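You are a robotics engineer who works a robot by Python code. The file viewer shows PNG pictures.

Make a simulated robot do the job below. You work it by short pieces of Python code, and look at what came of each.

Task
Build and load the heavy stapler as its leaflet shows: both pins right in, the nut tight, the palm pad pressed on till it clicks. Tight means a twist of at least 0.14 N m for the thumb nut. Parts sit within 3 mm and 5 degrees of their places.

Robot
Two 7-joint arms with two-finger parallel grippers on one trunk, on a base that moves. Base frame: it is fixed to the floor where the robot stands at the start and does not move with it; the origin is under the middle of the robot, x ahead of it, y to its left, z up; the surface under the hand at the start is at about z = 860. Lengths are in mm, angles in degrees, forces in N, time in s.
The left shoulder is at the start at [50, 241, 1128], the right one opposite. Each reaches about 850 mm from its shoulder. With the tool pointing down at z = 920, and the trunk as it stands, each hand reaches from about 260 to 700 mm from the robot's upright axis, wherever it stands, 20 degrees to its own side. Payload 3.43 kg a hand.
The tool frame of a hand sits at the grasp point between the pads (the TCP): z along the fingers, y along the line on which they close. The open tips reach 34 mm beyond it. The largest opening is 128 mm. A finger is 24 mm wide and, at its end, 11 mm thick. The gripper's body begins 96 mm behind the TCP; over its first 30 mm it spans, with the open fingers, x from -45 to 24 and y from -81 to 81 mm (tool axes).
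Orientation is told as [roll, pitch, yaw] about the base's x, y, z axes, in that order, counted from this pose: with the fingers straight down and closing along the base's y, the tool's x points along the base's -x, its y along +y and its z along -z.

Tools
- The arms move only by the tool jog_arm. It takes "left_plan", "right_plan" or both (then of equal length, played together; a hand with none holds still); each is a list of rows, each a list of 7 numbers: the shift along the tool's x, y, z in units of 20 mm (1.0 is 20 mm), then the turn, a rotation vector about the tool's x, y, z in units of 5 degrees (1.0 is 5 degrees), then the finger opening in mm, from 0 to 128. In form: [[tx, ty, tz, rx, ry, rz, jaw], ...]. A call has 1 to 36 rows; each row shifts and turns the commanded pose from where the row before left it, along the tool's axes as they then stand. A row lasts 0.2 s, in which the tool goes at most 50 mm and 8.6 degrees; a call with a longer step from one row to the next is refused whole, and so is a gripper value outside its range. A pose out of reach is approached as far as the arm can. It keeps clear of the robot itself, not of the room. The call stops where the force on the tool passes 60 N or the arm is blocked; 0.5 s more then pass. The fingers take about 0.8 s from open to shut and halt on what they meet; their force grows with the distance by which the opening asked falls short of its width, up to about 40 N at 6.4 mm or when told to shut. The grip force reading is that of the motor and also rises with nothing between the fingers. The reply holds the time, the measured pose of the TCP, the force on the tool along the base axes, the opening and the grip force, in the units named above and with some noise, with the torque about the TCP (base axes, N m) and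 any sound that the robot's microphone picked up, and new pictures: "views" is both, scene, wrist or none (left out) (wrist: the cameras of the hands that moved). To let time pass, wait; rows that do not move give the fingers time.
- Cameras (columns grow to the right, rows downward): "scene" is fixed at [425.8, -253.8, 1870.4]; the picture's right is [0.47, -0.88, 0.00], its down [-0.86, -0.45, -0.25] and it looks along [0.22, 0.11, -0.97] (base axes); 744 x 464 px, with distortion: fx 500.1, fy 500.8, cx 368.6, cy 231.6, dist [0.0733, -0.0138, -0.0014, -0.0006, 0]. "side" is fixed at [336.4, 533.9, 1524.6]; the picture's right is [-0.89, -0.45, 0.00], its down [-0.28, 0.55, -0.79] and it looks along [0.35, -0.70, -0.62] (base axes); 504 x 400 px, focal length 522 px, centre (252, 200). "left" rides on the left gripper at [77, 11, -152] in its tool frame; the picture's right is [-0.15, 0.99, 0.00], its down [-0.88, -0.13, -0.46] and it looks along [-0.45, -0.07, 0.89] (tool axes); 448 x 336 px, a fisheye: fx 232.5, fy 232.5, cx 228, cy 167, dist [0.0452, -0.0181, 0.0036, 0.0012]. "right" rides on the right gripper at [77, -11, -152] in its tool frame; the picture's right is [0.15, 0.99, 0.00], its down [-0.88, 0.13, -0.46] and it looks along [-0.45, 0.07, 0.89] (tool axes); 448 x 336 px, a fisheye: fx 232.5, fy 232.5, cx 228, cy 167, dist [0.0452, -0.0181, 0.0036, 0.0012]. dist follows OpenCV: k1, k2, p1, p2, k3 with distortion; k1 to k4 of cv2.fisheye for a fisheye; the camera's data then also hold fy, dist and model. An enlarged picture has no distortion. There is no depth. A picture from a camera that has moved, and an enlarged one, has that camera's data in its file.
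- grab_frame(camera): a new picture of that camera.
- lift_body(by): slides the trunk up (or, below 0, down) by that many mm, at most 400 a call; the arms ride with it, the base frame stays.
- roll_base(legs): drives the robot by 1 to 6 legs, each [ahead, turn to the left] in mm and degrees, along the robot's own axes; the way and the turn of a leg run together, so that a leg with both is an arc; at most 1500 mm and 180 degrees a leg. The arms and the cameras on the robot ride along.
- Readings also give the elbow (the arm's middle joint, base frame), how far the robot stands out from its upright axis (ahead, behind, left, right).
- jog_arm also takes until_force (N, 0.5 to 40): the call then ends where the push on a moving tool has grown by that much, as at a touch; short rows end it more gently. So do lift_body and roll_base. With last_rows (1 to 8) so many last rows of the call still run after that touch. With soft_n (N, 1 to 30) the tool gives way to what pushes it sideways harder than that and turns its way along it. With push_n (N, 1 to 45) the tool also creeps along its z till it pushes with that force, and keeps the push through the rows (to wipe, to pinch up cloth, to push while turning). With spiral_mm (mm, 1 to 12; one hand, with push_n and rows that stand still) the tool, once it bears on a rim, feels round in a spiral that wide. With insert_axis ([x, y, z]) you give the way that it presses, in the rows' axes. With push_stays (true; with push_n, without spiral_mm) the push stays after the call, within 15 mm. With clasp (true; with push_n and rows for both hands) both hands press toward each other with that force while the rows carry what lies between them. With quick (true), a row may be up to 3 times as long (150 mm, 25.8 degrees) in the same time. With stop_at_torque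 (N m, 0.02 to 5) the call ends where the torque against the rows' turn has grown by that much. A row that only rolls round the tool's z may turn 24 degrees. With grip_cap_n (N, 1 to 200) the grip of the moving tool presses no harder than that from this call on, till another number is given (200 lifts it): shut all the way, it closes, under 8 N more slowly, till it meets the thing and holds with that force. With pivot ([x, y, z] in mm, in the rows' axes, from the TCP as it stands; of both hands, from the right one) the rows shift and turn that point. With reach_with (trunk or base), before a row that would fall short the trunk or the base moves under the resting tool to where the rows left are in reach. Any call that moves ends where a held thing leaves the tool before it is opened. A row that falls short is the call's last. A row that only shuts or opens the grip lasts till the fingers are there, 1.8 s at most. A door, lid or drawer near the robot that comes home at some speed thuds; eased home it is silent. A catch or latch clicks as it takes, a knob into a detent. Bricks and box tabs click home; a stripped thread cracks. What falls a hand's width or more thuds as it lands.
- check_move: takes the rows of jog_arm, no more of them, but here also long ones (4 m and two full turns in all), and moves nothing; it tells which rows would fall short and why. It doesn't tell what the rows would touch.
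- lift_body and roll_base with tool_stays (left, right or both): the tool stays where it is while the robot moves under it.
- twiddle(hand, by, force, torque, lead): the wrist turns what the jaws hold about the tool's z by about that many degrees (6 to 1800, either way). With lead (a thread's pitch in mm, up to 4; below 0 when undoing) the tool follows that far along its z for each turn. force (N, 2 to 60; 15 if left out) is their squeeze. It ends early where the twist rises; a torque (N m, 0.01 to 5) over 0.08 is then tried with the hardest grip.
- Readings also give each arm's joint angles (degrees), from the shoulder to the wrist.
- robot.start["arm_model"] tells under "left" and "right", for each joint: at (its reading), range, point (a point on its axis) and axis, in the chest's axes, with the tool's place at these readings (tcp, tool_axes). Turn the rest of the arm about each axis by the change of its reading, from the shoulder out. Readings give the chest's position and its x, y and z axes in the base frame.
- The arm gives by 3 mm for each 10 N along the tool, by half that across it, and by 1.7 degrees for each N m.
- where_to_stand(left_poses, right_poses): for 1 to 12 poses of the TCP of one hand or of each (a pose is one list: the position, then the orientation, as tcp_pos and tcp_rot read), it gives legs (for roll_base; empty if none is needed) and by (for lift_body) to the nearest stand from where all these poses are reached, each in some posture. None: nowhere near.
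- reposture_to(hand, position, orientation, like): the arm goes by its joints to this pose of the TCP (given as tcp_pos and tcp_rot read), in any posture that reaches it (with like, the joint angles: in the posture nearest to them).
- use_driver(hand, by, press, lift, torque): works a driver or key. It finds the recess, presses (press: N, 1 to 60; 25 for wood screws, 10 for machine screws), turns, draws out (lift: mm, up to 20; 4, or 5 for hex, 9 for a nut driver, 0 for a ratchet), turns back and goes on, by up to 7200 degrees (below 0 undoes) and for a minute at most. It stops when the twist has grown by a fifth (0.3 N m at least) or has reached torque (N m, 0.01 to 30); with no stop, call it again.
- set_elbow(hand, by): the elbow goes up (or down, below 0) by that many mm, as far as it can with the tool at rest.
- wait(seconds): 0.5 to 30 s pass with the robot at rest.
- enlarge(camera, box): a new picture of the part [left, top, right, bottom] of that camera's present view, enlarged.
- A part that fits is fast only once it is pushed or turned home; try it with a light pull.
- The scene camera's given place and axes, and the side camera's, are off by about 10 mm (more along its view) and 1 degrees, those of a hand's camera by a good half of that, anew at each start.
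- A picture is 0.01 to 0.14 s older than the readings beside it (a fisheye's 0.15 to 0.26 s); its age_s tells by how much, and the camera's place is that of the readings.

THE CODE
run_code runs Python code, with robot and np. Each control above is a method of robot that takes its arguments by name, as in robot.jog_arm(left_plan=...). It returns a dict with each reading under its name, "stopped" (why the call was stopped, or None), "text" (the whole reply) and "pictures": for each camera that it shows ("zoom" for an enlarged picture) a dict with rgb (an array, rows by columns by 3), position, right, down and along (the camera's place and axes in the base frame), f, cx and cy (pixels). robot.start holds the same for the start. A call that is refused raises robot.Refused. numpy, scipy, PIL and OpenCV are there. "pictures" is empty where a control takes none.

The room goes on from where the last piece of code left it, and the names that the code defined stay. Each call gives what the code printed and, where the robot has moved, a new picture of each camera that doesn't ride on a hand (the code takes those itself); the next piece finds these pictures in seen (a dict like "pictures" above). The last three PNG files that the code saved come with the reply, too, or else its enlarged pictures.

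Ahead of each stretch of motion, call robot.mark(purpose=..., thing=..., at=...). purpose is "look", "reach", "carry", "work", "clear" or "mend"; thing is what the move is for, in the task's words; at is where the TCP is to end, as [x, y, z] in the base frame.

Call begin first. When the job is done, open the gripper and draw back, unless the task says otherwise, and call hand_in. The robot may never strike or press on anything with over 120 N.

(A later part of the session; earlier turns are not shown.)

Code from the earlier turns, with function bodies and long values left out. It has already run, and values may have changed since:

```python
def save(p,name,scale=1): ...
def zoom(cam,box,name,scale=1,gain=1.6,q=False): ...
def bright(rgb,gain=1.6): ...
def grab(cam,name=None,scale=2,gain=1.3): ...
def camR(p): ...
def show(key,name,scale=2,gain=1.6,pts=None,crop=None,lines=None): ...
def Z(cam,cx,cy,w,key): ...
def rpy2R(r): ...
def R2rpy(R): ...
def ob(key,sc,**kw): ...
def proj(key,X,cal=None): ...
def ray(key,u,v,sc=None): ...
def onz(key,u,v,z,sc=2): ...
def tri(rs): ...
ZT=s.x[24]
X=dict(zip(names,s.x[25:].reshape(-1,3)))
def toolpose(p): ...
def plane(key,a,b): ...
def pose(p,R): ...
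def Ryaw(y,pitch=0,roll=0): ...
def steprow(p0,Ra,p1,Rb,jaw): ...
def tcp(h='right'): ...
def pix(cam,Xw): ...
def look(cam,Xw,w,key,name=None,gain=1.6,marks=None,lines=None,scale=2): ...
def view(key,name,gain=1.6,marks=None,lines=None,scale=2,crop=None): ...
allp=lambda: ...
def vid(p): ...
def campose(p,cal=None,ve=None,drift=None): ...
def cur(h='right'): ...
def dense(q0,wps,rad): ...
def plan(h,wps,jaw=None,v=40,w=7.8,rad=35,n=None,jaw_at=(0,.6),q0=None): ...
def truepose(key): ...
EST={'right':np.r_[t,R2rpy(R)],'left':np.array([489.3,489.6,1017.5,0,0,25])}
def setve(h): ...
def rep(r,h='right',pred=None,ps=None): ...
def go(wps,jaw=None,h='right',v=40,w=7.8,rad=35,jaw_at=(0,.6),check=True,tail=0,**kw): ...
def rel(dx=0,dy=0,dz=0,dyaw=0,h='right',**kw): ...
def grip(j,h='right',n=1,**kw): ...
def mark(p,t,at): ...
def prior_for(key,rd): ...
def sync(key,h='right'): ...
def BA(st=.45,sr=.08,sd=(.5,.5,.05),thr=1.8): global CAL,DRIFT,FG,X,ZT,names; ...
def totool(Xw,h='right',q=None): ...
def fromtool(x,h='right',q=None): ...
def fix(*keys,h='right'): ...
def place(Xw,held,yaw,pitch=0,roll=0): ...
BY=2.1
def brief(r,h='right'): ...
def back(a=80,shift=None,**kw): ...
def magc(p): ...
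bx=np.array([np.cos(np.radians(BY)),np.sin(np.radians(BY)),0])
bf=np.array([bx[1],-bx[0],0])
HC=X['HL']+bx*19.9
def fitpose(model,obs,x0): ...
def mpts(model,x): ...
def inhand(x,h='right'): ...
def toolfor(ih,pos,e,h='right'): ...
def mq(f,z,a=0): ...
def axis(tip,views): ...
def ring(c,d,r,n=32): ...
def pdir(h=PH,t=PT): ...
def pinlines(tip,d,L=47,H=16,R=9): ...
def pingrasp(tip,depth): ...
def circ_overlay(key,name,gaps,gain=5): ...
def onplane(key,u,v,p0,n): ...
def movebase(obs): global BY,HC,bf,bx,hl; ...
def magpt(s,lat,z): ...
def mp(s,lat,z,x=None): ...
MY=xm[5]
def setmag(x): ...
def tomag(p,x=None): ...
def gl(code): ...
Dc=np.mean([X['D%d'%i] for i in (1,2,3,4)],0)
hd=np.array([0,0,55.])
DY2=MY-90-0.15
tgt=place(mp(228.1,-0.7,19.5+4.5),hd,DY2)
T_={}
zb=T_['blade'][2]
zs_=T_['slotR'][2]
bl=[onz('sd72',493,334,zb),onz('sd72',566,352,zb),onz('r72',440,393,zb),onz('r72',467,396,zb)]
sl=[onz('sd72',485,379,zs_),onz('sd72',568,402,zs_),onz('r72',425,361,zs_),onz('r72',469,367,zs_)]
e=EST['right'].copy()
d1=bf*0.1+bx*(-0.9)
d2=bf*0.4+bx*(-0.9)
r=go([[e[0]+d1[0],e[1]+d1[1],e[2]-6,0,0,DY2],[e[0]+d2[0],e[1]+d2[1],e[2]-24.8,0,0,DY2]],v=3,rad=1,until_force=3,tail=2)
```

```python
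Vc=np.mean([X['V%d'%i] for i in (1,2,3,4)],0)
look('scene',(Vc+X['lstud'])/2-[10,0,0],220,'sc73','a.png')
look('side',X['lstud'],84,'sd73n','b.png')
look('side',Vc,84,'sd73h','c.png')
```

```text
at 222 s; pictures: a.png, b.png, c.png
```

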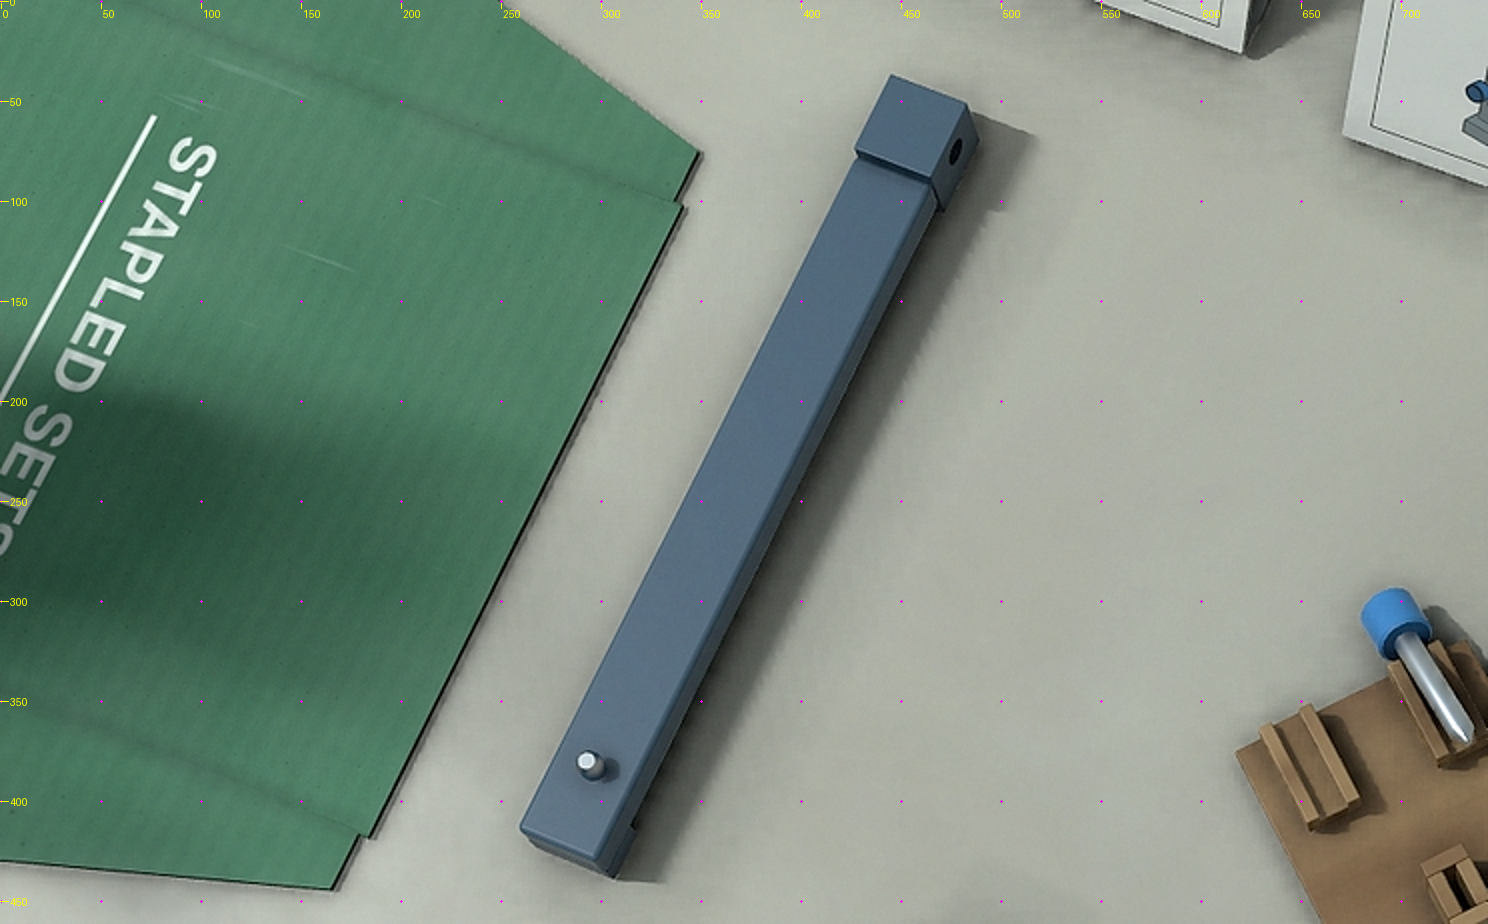

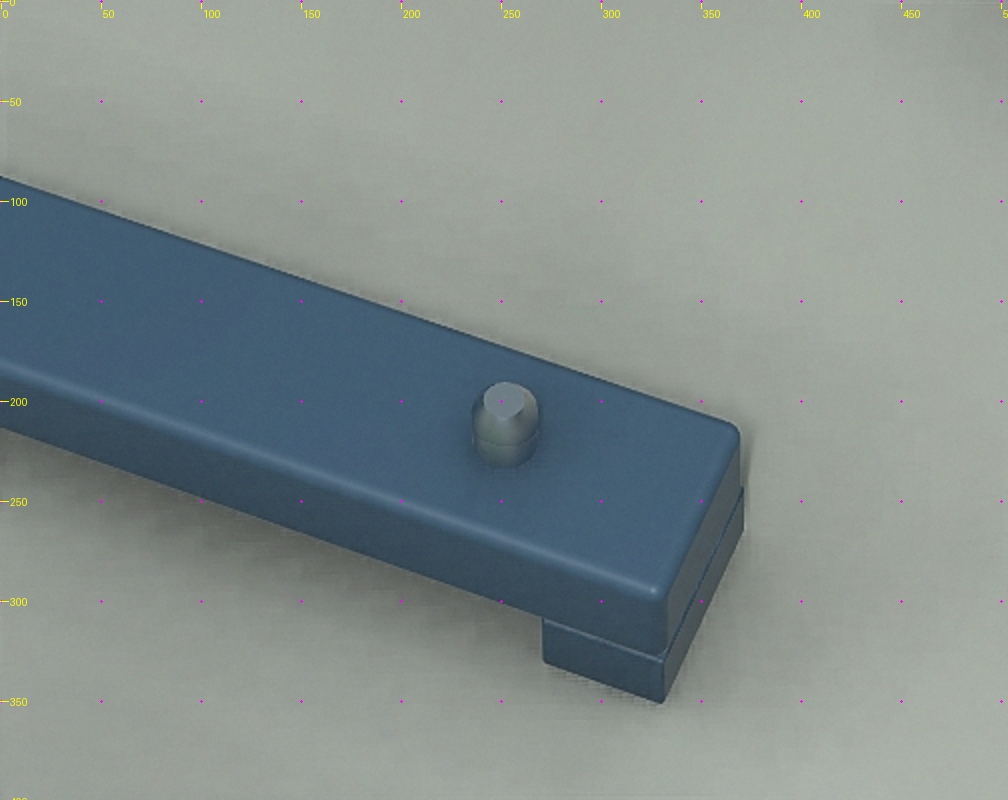

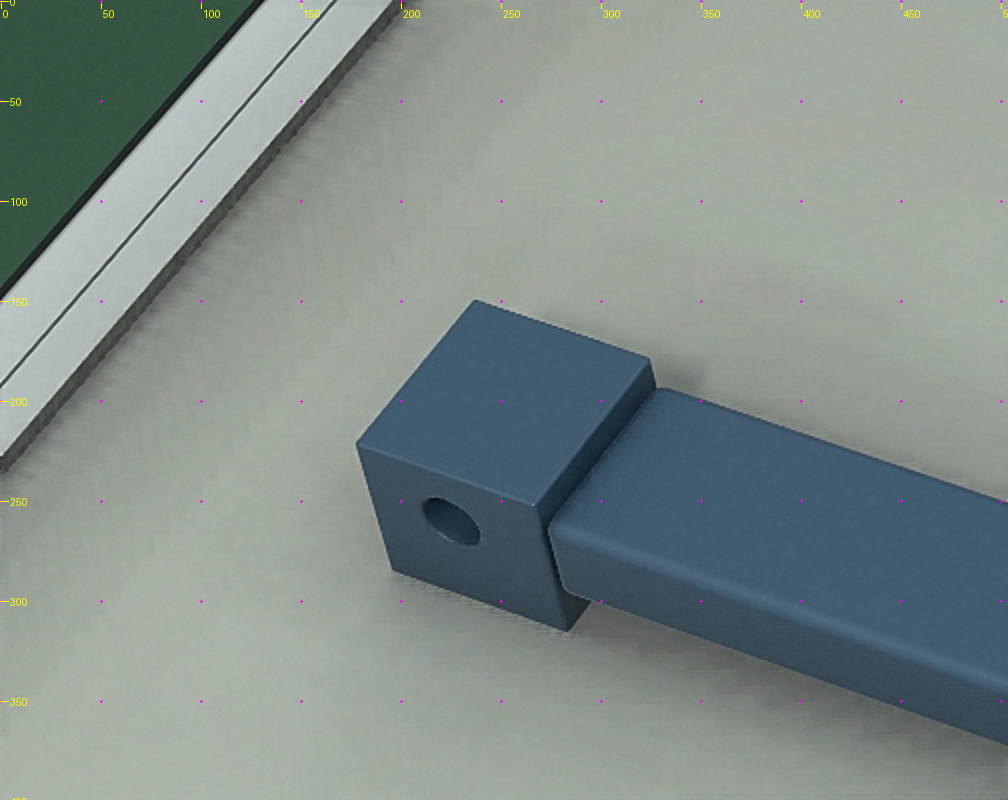

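```python
W_={}
for n,a,b in [('V1',(356,443),(891,74)),('V2',(475,299),(966,103)),('V3',(650,358),(932,178)),('V4',(535,506),(855,149))]:
    W_[n]=(tri([ray('sd73h',*a,2),ray('sc73',*b,2)])+X[n])/2; print(n,W_[n]-X[n])
W_['ST']=tri([ray('sd73n',504,400,2),ray('sc73',586,761,2)]); print(W_['ST'])
for n,k,a in [('V1b','sd73h',(392,570)),('V4b','sd73h',(567,632)),('FF1','sd73n',(662,704)),('FR1','sd73n',(543,661)),('FF2','sd73n',(744,530)),('FF2s','sc73',(614,878))]:
    W_[n]=onz(k,*a,ZT)
Vc=np.mean([W_['V%d'%i] for i in (1,2,3,4)],0)
LH=np.degrees(np.arctan2(*(W_['ST']-Vc)[[1,0]])); print(LH)
xl0=np.array([Vc[0],Vc[1],ZT,0,0,LH])
def onpl(k,u,v,p0,n):
    o,d_=ray(k,u,v,2); return o+d_*np.dot(p0-o,n)/np.dot(d_,n)
ln=mp(0,1,0,xl0)-mp(0,0,0,xl0)
W_['H1']=onpl('sd73h',451,520,mp(0,-13.4,0,xl0),ln); W_['H2']=onpl('sc73',955,151,mp(0,13.4,0,xl0),ln)
W_['FT']=onpl('sd73n',543,619,mp(0,-13.4,0,xl0),ln); W_['BT']=onpl('sd73n',660,596,mp(0,-13.4,0,xl0),ln)
LEV={n:tomag(p,xl0) for n,p in W_.items()}
for n in LEV: print(n,LEV[n])
```

```text
V1 [-0.04  0.04  0.18]
V2 [-0.03  0.1   0.19]
V3 [ 0.01 -0.17 -0.11]
V4 [-0.02 -0.03 -0.06]
[563.44 128.32 889.19]
-175.65980929270322
V1 [-13.82 -13.36  25.61]
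V2 [-13.55  13.1   25.88]
V3 [13.61 13.42 25.27]
V4 [ 13.76 -13.17  25.23]
ST [228.11  -0.    29.75]
V1b [-13.91 -13.41   0.  ]
V4b [ 13.64 -13.43   0.  ]
FF1 [253.86 -13.35   0.  ]
FR1 [238.22 -13.23   0.  ]
FF2 [254.05  13.09   0.  ]
FF2s [253.47  13.14  -0.  ]
H1 [ -1.08 -13.4   16.03]
H2 [-0.77 13.4  16.9 ]
FT [238.46 -13.4    9.02]
BT [253.75 -13.4   22.05]
at 222 s; pictures: none, as the robot has not moved
```

```python
e=EST['right'].copy()
mark('clear','driver',[e[0],e[1],985])
grip(25,n=1)
gL=mp(115,0,0,xl0)
mark('reach','lever',[gL[0],gL[1],900])
r=go([[e[0],e[1],995,0,0,e[5]],[gL[0]-3,gL[1]-8,985,0,0,LH],[gL[0],gL[1],926,0,0,LH]],jaw=46,rad=24,jaw_at=(0.2,0.6),tail=3)
look('right',Vc,100,'r74','a.png')
look('side',mp(215,0,25),84,'sd74','b.png')
look('scene',mp(180,0,10),124,'sc74','c.png')
```

```text
right t 223.0 EST [ 538.07 -245.11  956.77    0.12   -0.13 -178.89] cam [ 538.67 -244.44  956.84] read [ 537.5 -246.4  956.8] dev [ 0.02 -0.67  0.1   0.06 -0.   -0.09] 
   F [0.6, -0.6, 0.2] T [-0.04, 0.02, 0.01] open 25.1 grip 0.1 elbow [275.7, -385.3, 1148.0] j [113.7, 81.4, -103.1, 114.2, -82.6, 98.2, 30.9] stopped: None
right t 226.5 EST [ 676.23  136.38  928.14   -0.2     0.24 -175.84] cam [676.46 136.84 928.67] read [676.  135.8 928.1] dev [ 0.   -0.56  2.39 -0.21  0.26 -0.2 ] 
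   F [-0.1, -0.3, 0.3] T [0.0, 0.03, -0.02] open 46.3 grip 0.0 elbow [517.9, -119.8, 1191.7] j [103.4, 9.9, -102.8, 75.6, -74.6, 83.1, 58.2] stopped: None
at 227 s; pictures: scene, side, a.png, b.png, c.png
```

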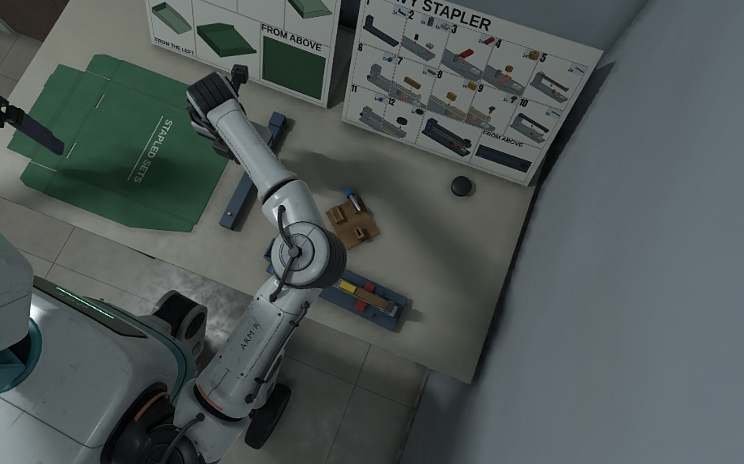

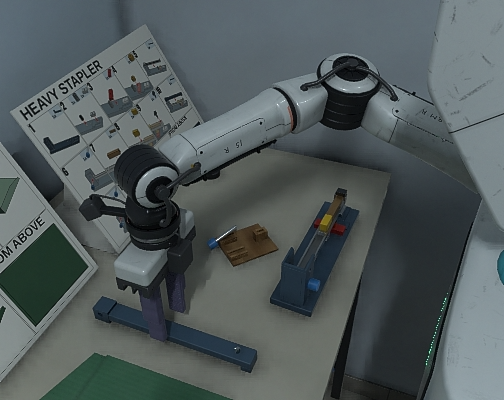

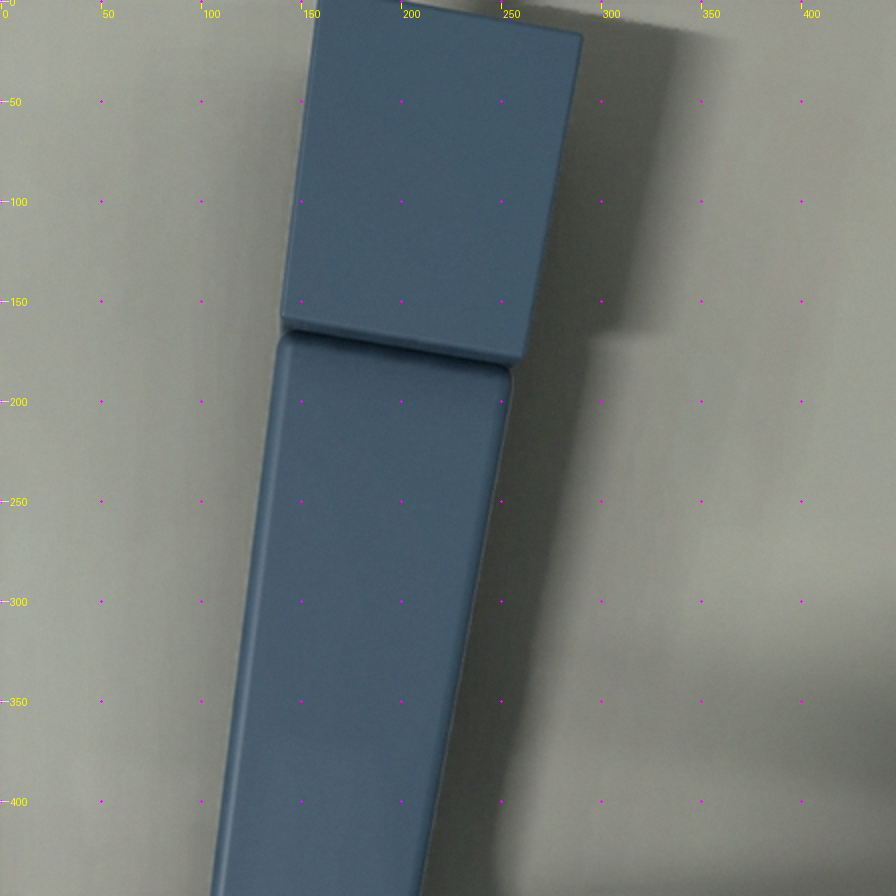

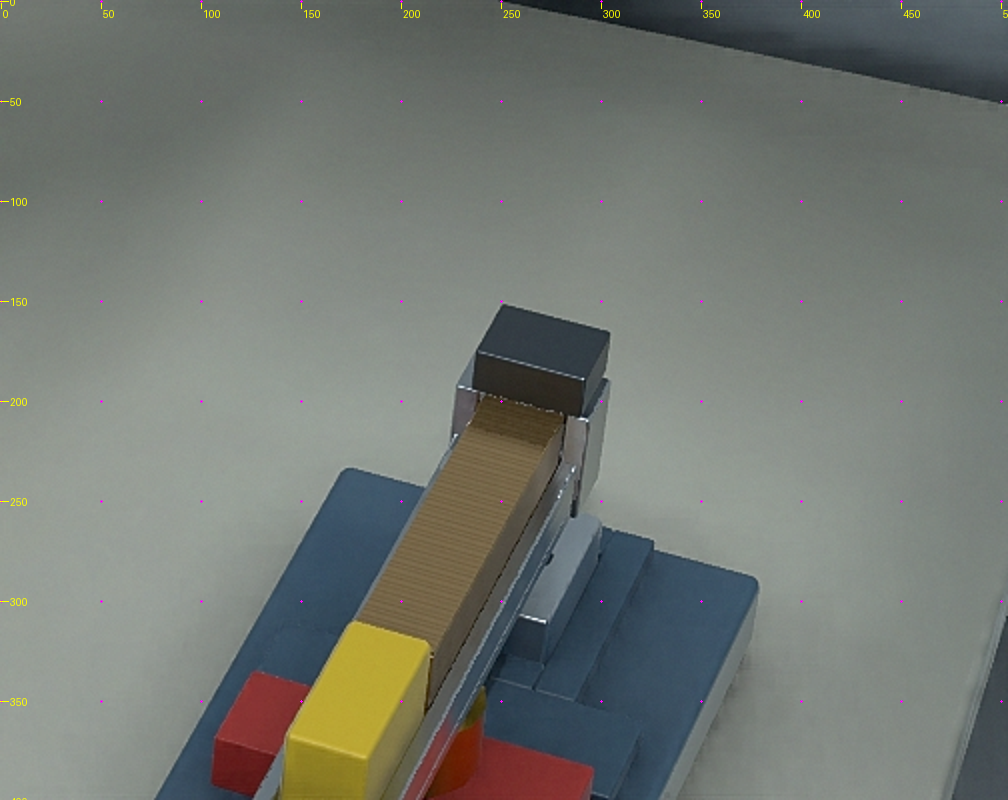

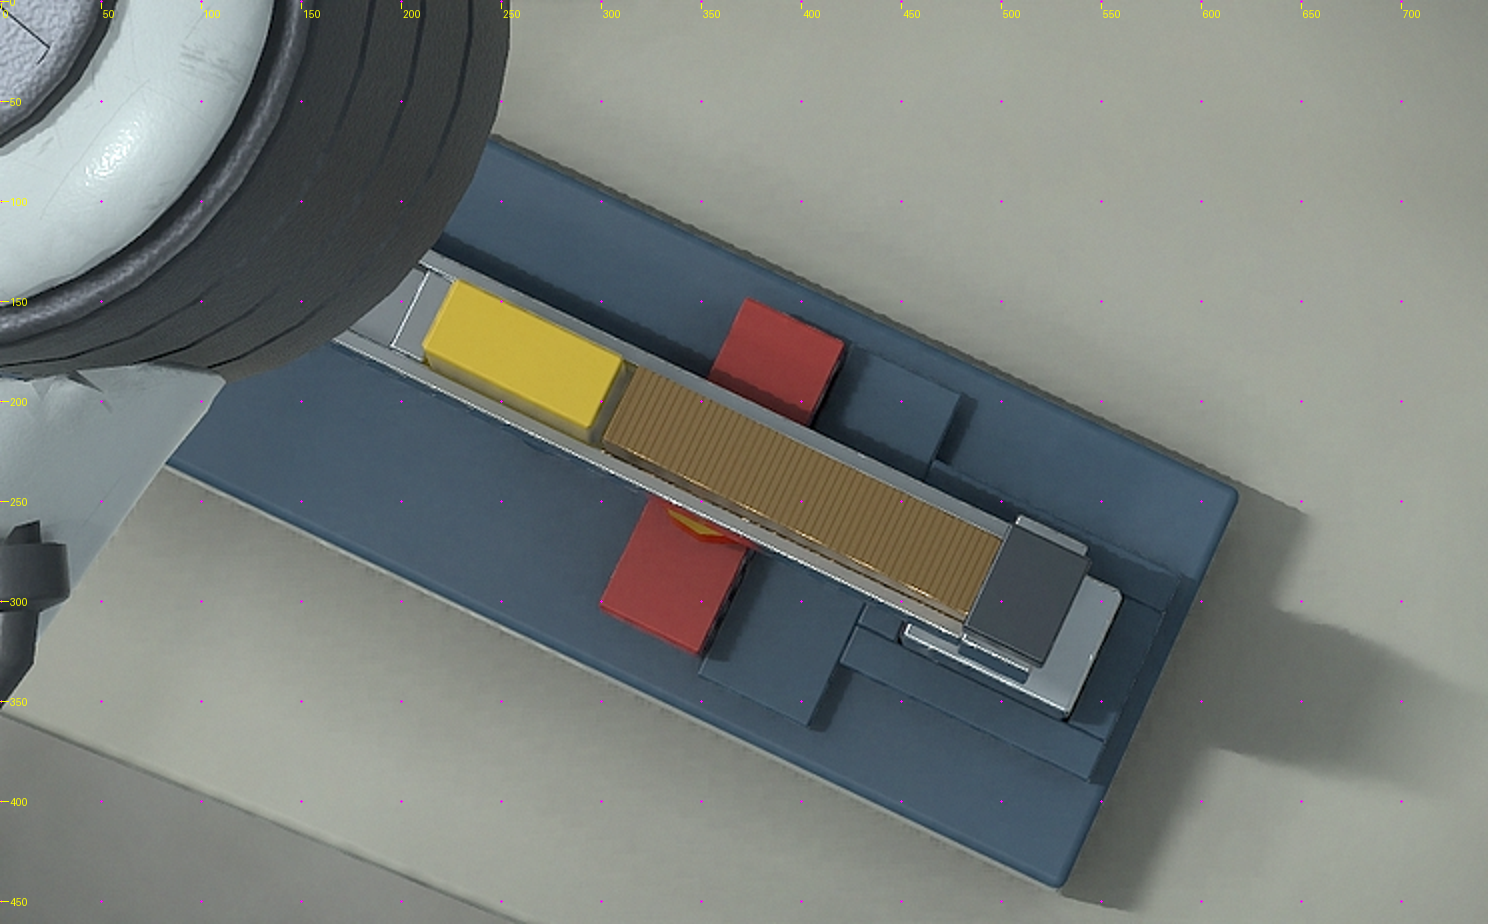

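```python
ob('r74',2,V2=(583,35),V3=(523,357),V4=(280,316))
fix('r74')
r=go([[gL[0],gL[1],900,0,0,LH]],v=5,until_force=4,tail=1)
grip(0,n=2,grip_cap_n=200)
look('right',mp(40,0,20,xl0),150,'r75','a.png')
look('side',Vc,84,'sd75h','b.png')
look('side',HC+[0,0,25],84,'sd75t','c.png')
```

```text
fix [ 0.06 -0.72 -0.23 -0.01  0.02 -0.03] res 1.0130402151640112
EST [ 676.28  135.66  927.91   -0.19    0.22 -175.88]
right t 228.5 EST [ 675.91  137.78  899.91   -0.04    0.01 -175.65] cam [676.44 138.73 899.56] read [674.8 138.5 900.1] dev [-0.61  1.73 -0.17 -0.07  0.01  0.01] 
   F [-0.3, -0.4, 0.6] T [-0.02, -0.01, 0.0] open 46.3 grip 0.0 elbow [523.5, -116.0, 1178.5] j [100.8, 9.3, -104.2, 75.3, -76.3, 80.9, 58.2] stopped: None
right t 229.5 EST [ 675.71  138.09  899.87   -0.01    0.01 -175.65] cam [676.33 138.49 899.58] read [674.7 138.3 900.1] dev [-0.4   0.62 -0.07  0.05 -0.    0.  ] 
   F [-0.8, -0.1, 0.1] T [-0.02, -0.04, -0.04] open 26.5 grip 40.1 elbow [523.5, -116.0, 1178.5] j [100.8, 9.3, -104.2, 75.3, -76.3, 80.9, 58.3] stopped: None
at 230 s; pictures: scene, side, a.png, b.png, c.png
```

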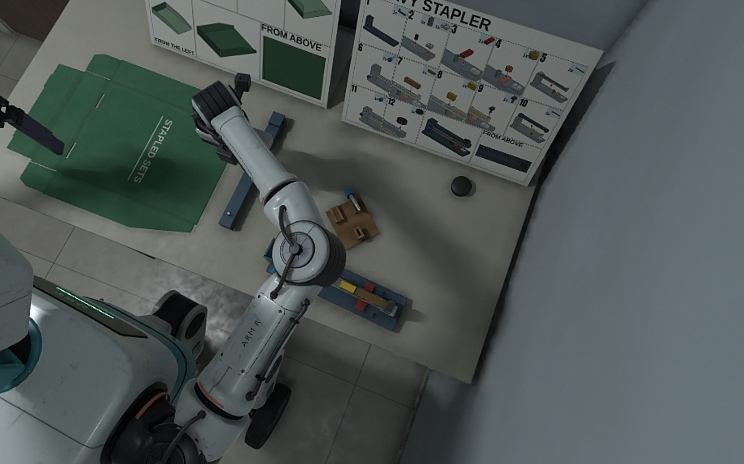

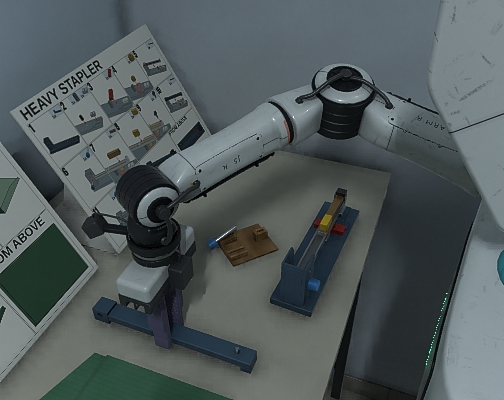

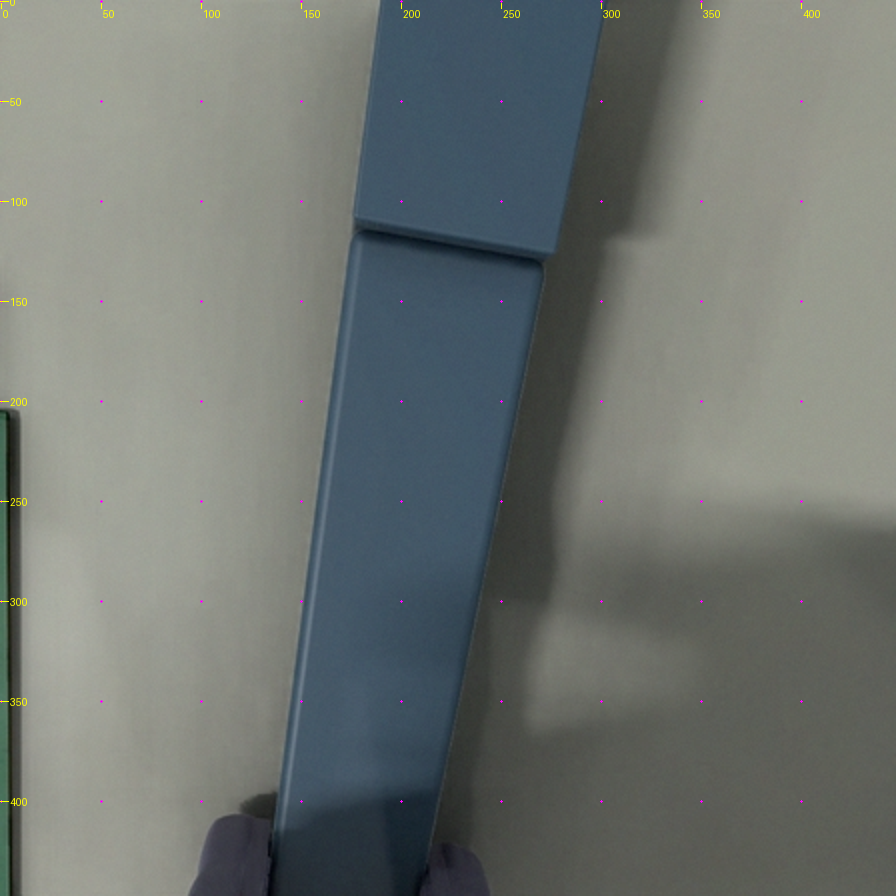

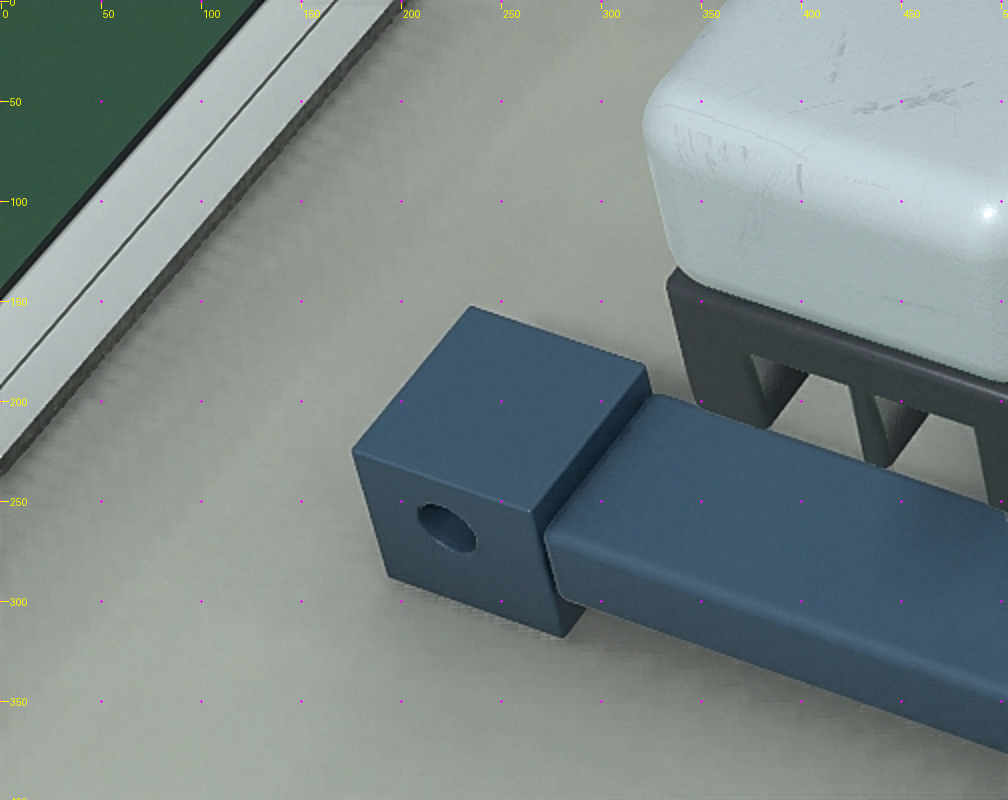

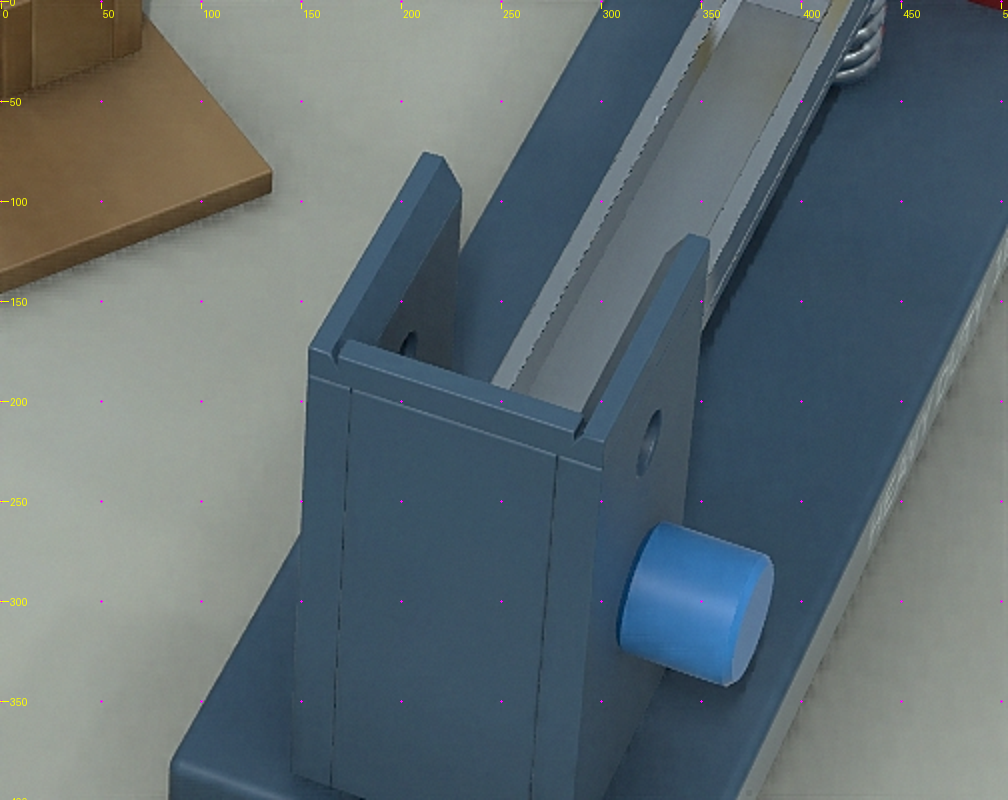

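```python
hL=np.array([totool(mp(0,0,0,xl0))[0],0,totool(mp(0,0,0,xl0))[2]]); print(hL)
LY=BY-90
oL=np.array([HC[0],HC[1],0])+bf*3.0
tgt=place(oL+[0,0,967],hL,LY); print(tgt)
mark('carry','lever',[tgt[0],tgt[1]+2,962])
e=EST['right']
r=go([[e[0],e[1],985,0,0,e[5]],[610,20,1035,0,0,-135],[tgt[0]+3,tgt[1]+5,1035,0,0,LY],list(tgt)],rad=30,v=34,tail=4)
look('right',oL+[0,-15,975],120,'r76','a.png')
look('side',HC+[0,0,55],84,'sd76','b.png')
look('scene',HC+[0,0,55],124,'sc76','c.png')
```

```text
[115.42   0.    40.44]
[ 534.41 -133.69 1007.44    0.      0.    -88.39]
right t 233.6 EST [ 535.49 -132.87 1005.65   -0.01    0.08  -88.32] cam [ 535.62 -132.26 1005.58] read [ 535.6 -133.3 1005.3] dev [ 1.2   0.91 -2.   -0.01  0.08  0.07] 
   F [-0.2, -0.2, -3.1] T [0.02, 0.03, 0.06] open 26.5 grip 39.9 elbow [347.1, -359.1, 1171.5] j [109.5, 66.2, -89.3, 119.4, -73.7, 102.1, -37.6] stopped: None
at 234 s; pictures: scene, side, a.png, b.png, c.png
```

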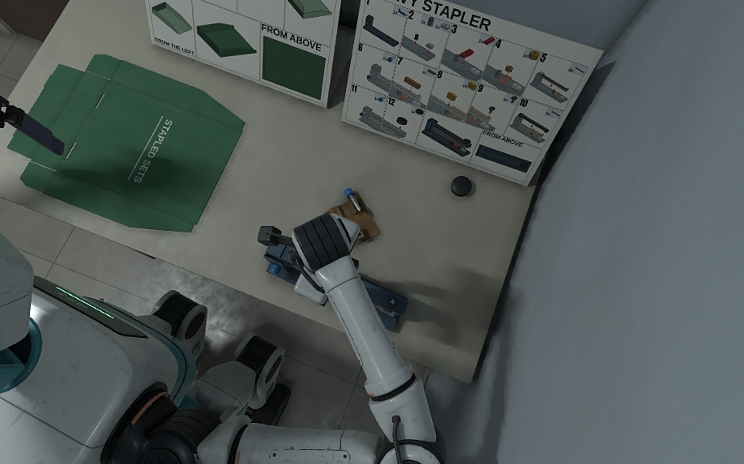

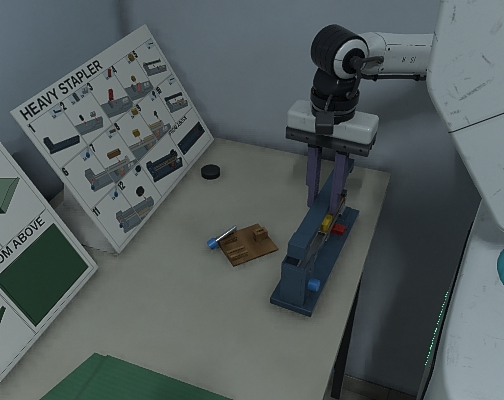

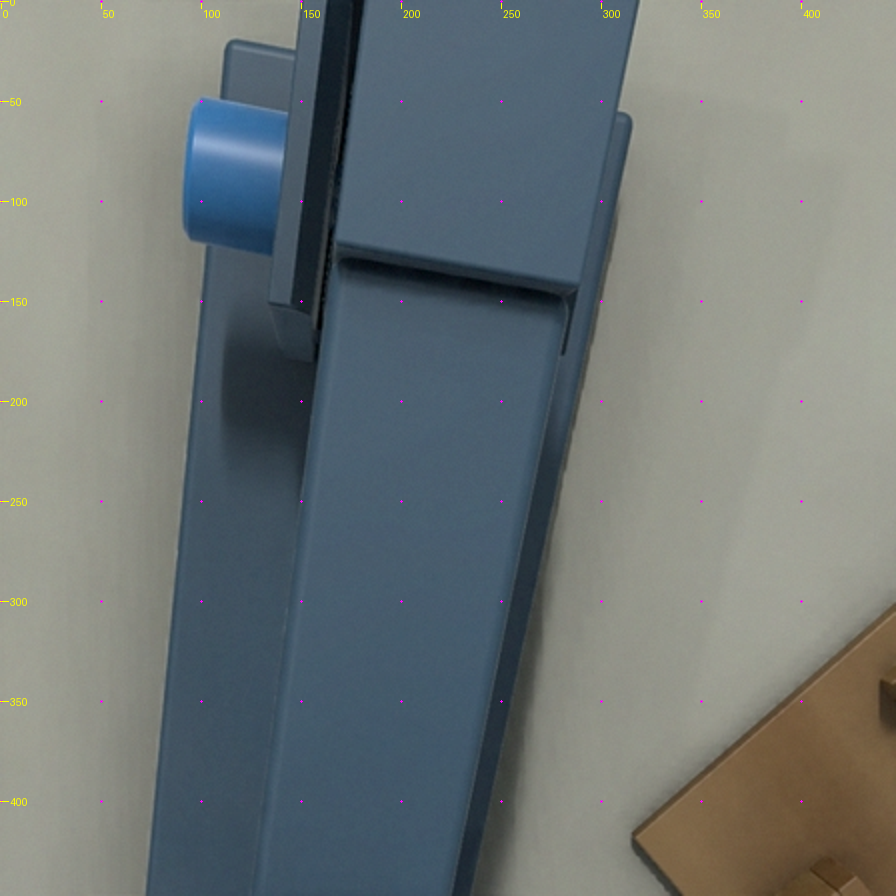

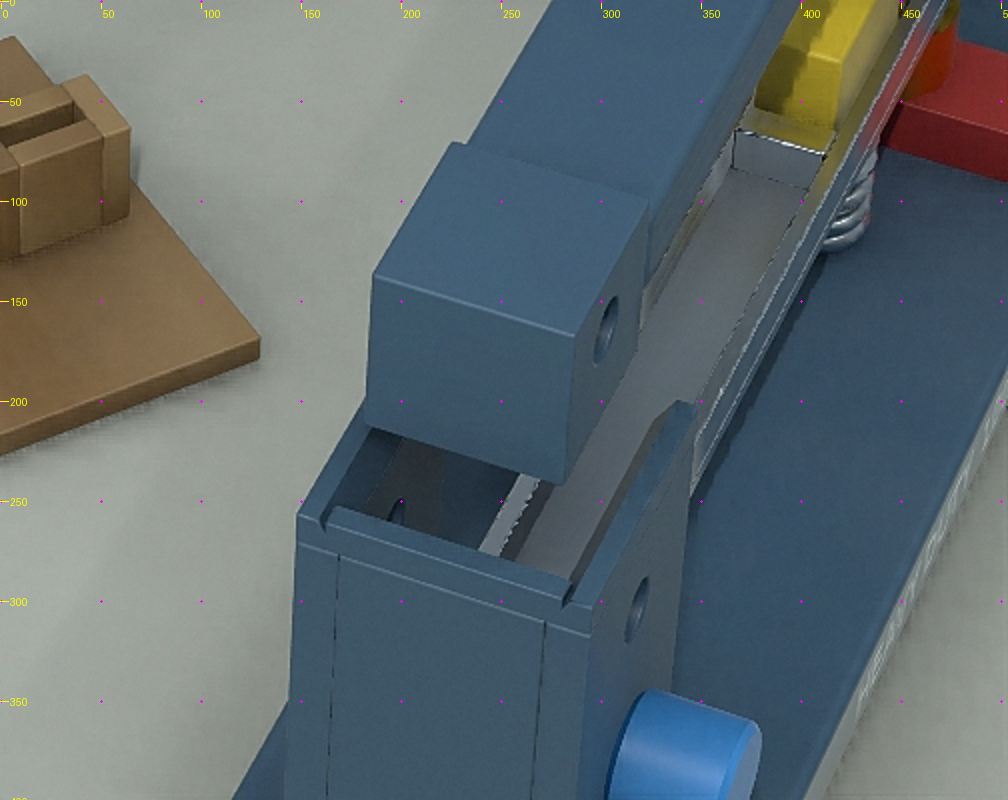

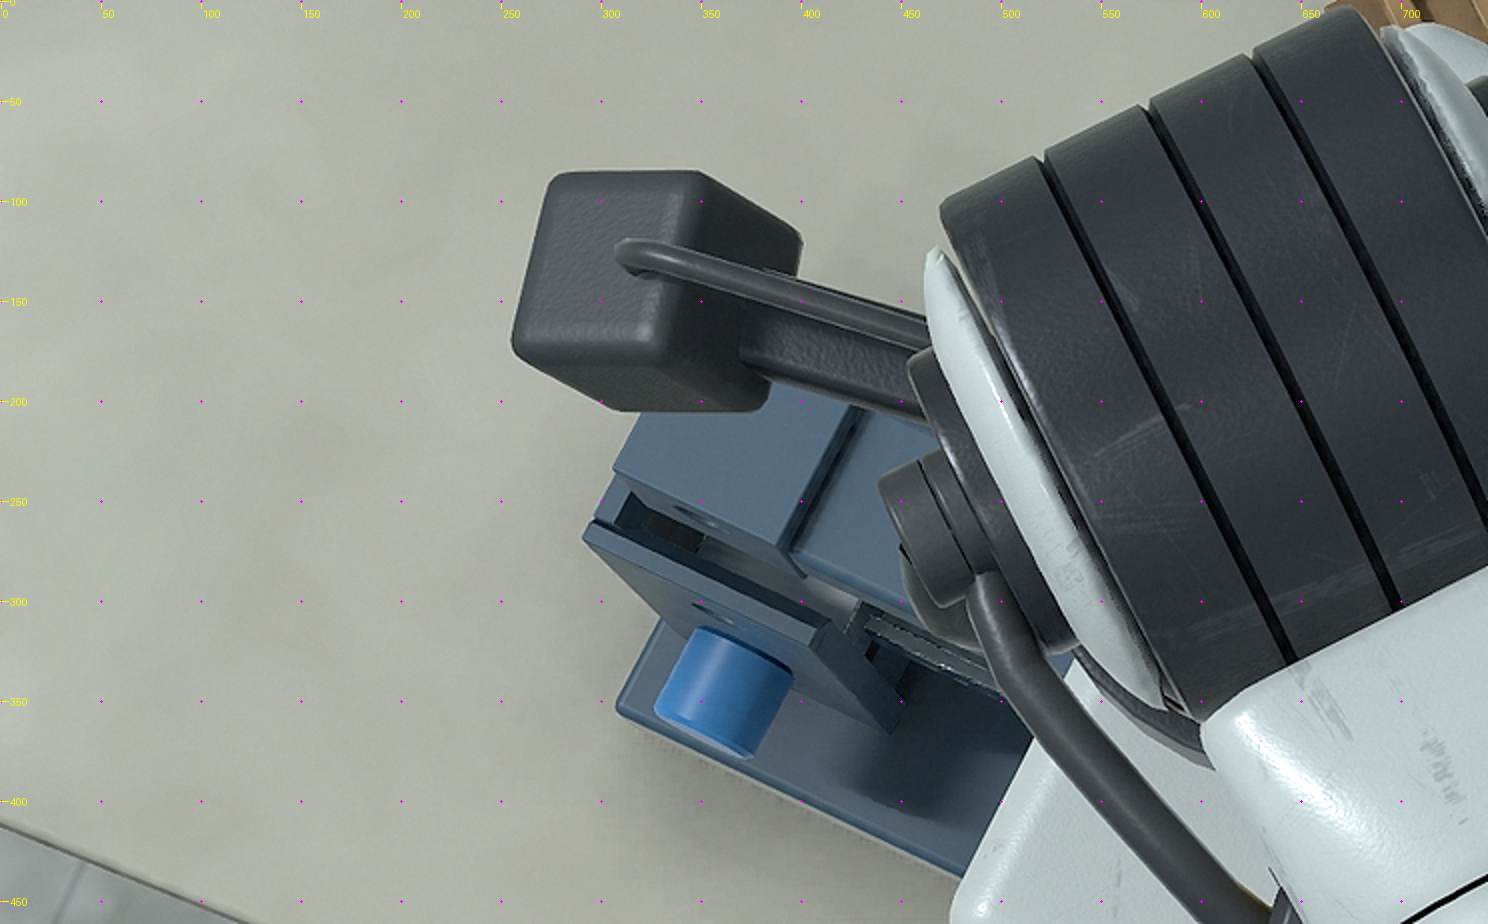

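```python
ns=fromtool([-113,0,11])
look('scene',ns,124,'sc76n','a.png')
look('side',ns,84,'sd76n','b.png')
look('right',ns,76,'r76n','c.png')
```

```text
at 234 s; pictures: a.png, b.png, c.png
```

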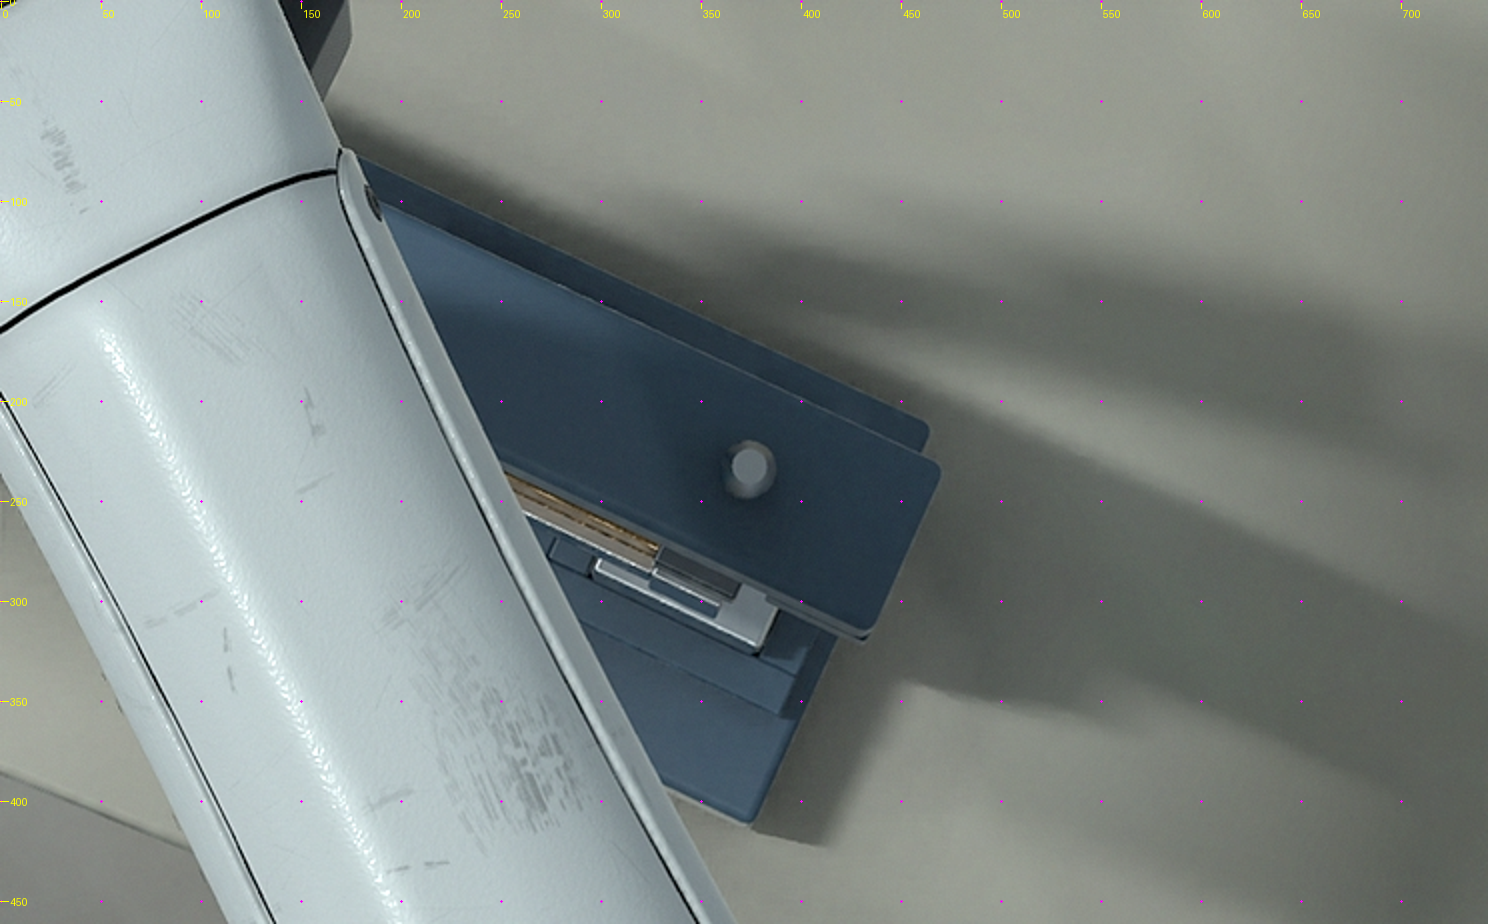

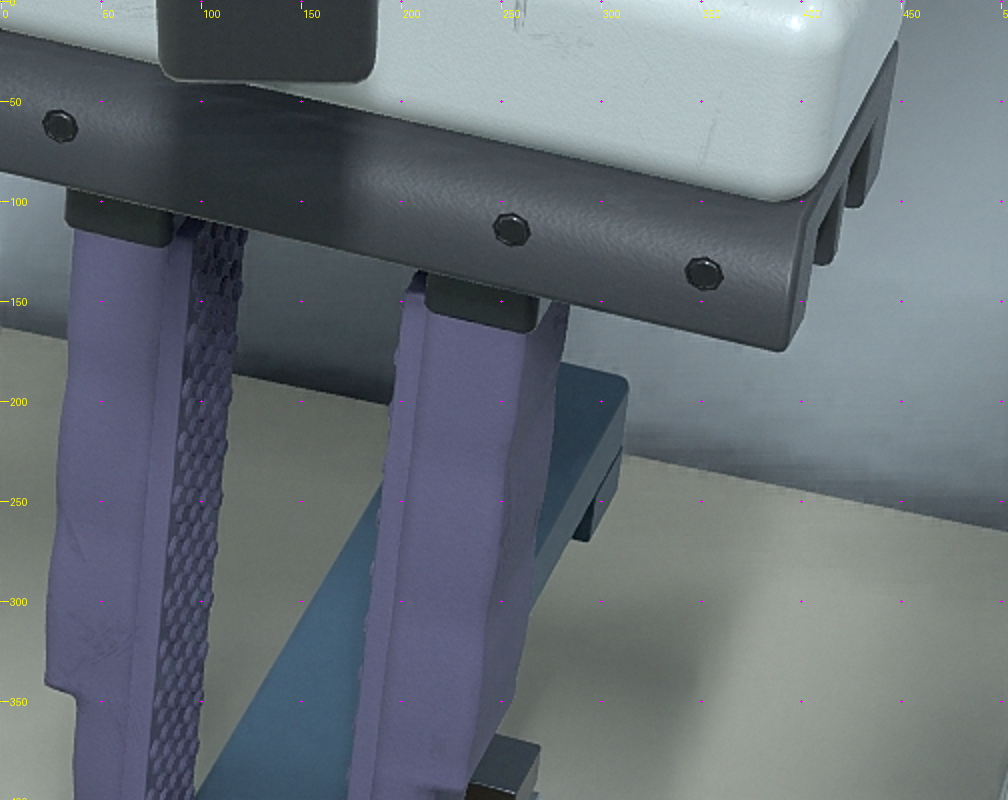

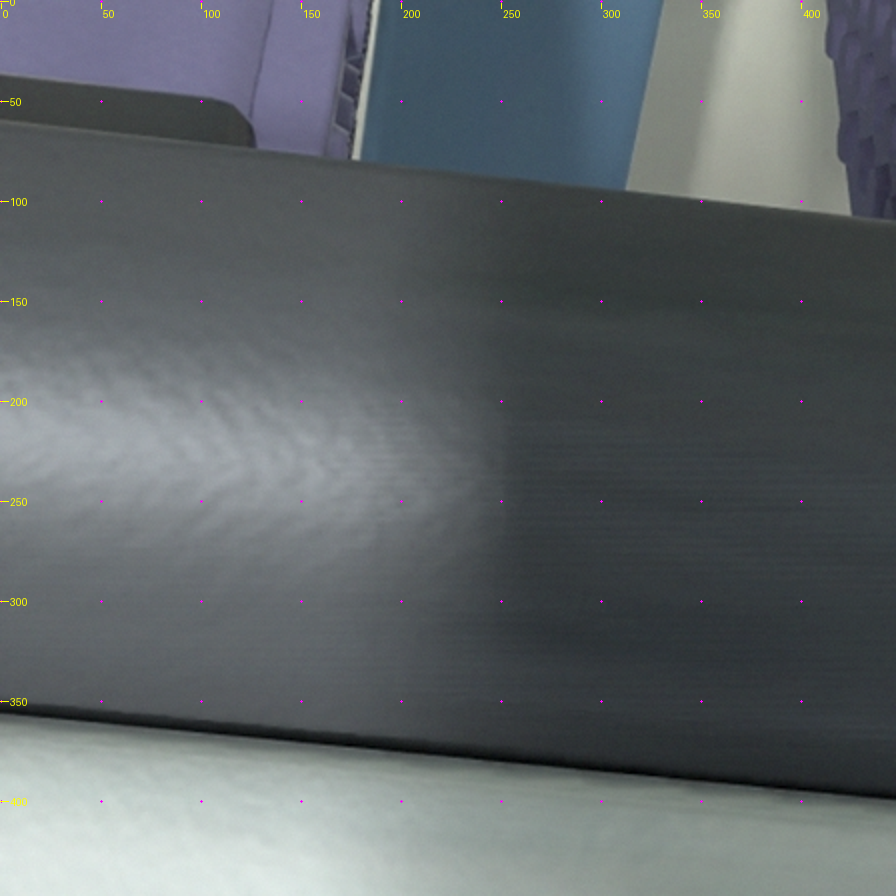

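```python
for n in ['V1','V2','V3','V4']: LEV[n]=np.array([np.sign(LEV[n][0])*13.7,np.sign(LEV[n][1])*13.3,25.5])
obl=[('sd76','V1',574,336),('sd76','V2',372,273),('sd76','V3',452,142),('sd76','V4',649,200),('sd76','V1b',564,486),('sd76','H1',606,329),('sc76','V1',612,467),('sc76','V4',778,546),('sc76n','ST',749,466),('sd76n','FR1',589,542),('sd76n','FF1',619,484)]
xl=fitpose(LEV,obl,[531,-18,966,0,0,LY])
xb=np.array([HC[0],HC[1],0,0,0,LY])
print('origin',tomag(xl[:3],xb),'stud',tomag(mp(*LEV['ST'],x=xl),xb))
print(proj('r76',mp(*LEV['V4'],x=xl))*2,proj('r76',mp(*LEV['V3'],x=xl))*2)
for n,a,b in [('rear-',(593,609),(583,537)),('front-',(697,405),(809,646))]:
    print(n,tomag(tri([ray('sd76',*a,2),ray('sc76',*b,2)]),xb))
print(tomag(onz('sd76',298,513,958),xb),tomag(onz('sd76',593,609,958),xb))
print('hole',tomag(tri([ray('sd76',637,609,2),ray('sc76',712,613,2)]),xb))
ihL=inhand(xl); print(ihL)
print(toolfor(ihL,oL+[0,0,950],[0,0,LY]))
```

```text
fit [532.84 -18.74 965.88   0.09   0.03 -88.49] res [ 0.25  0.31  0.51  0.86  0.42 -0.47  0.62 -0.03 -0.76  0.06 -0.11 -0.19  0.43 -0.23 -1.08 -1.32  1.31 -0.12  0.44 -1.28  0.09  1.45]
origin [  3.47   1.66 965.88] stud [231.6    1.22 995.53]
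[338.7  251.48] [582.94 295.49]
rear- [-19.36 -19.59 955.71]
front- [ 20.22 -19.69 956.01]
[-21.22  19.36 958.  ] [-21.5  -20.33 958.  ]
hole [ -0.35 -19.91 937.93]
(array([114.1 ,   0.7 ,  39.92]), array([[-1., -0.,  0.],
       [-0.,  1., -0.],
       [-0., -0., -1.]]))
[ 534.07 -132.42  989.82   -0.1     0.05  -88.22]
at 234 s; pictures: none, as the robot has not moved
```

```python
def lv(s,z,lat=0): return list(toolfor(ihL,mp(s,lat,z,xb),[0,0,LY-0.1]))
r=go([lv(3.2,958),lv(3.0,945),lv(2.6,924.5)],v=4.5,rad=3,until_force=3,tail=2)
look('right',oL+[0,-25,945],120,'r77','a.png')
look('side',HC+[0,0,35],84,'sd77','b.png')
look('scene',HC+[0,0,35],124,'sc77','c.png')
```

```text
right t 236.4 EST [ 533.98 -132.86  964.76   -0.23    0.02  -88.22] cam [ 534.07 -132.18  965.93] read [ 534.  -134.3  964. ] dev [ 0.17 -1.21  0.65 -0.18 -0.05  0.14] 
   F [-0.7, -0.1, -3.2] T [0.0, -0.01, -0.09] open 26.5 grip 39.9 elbow [345.1, -359.8, 1161.3] j [105.9, 67.7, -92.8, 122.1, -78.3, 97.0, -37.9] stopped: None
at 236 s; pictures: scene, side, a.png, b.png, c.png
```

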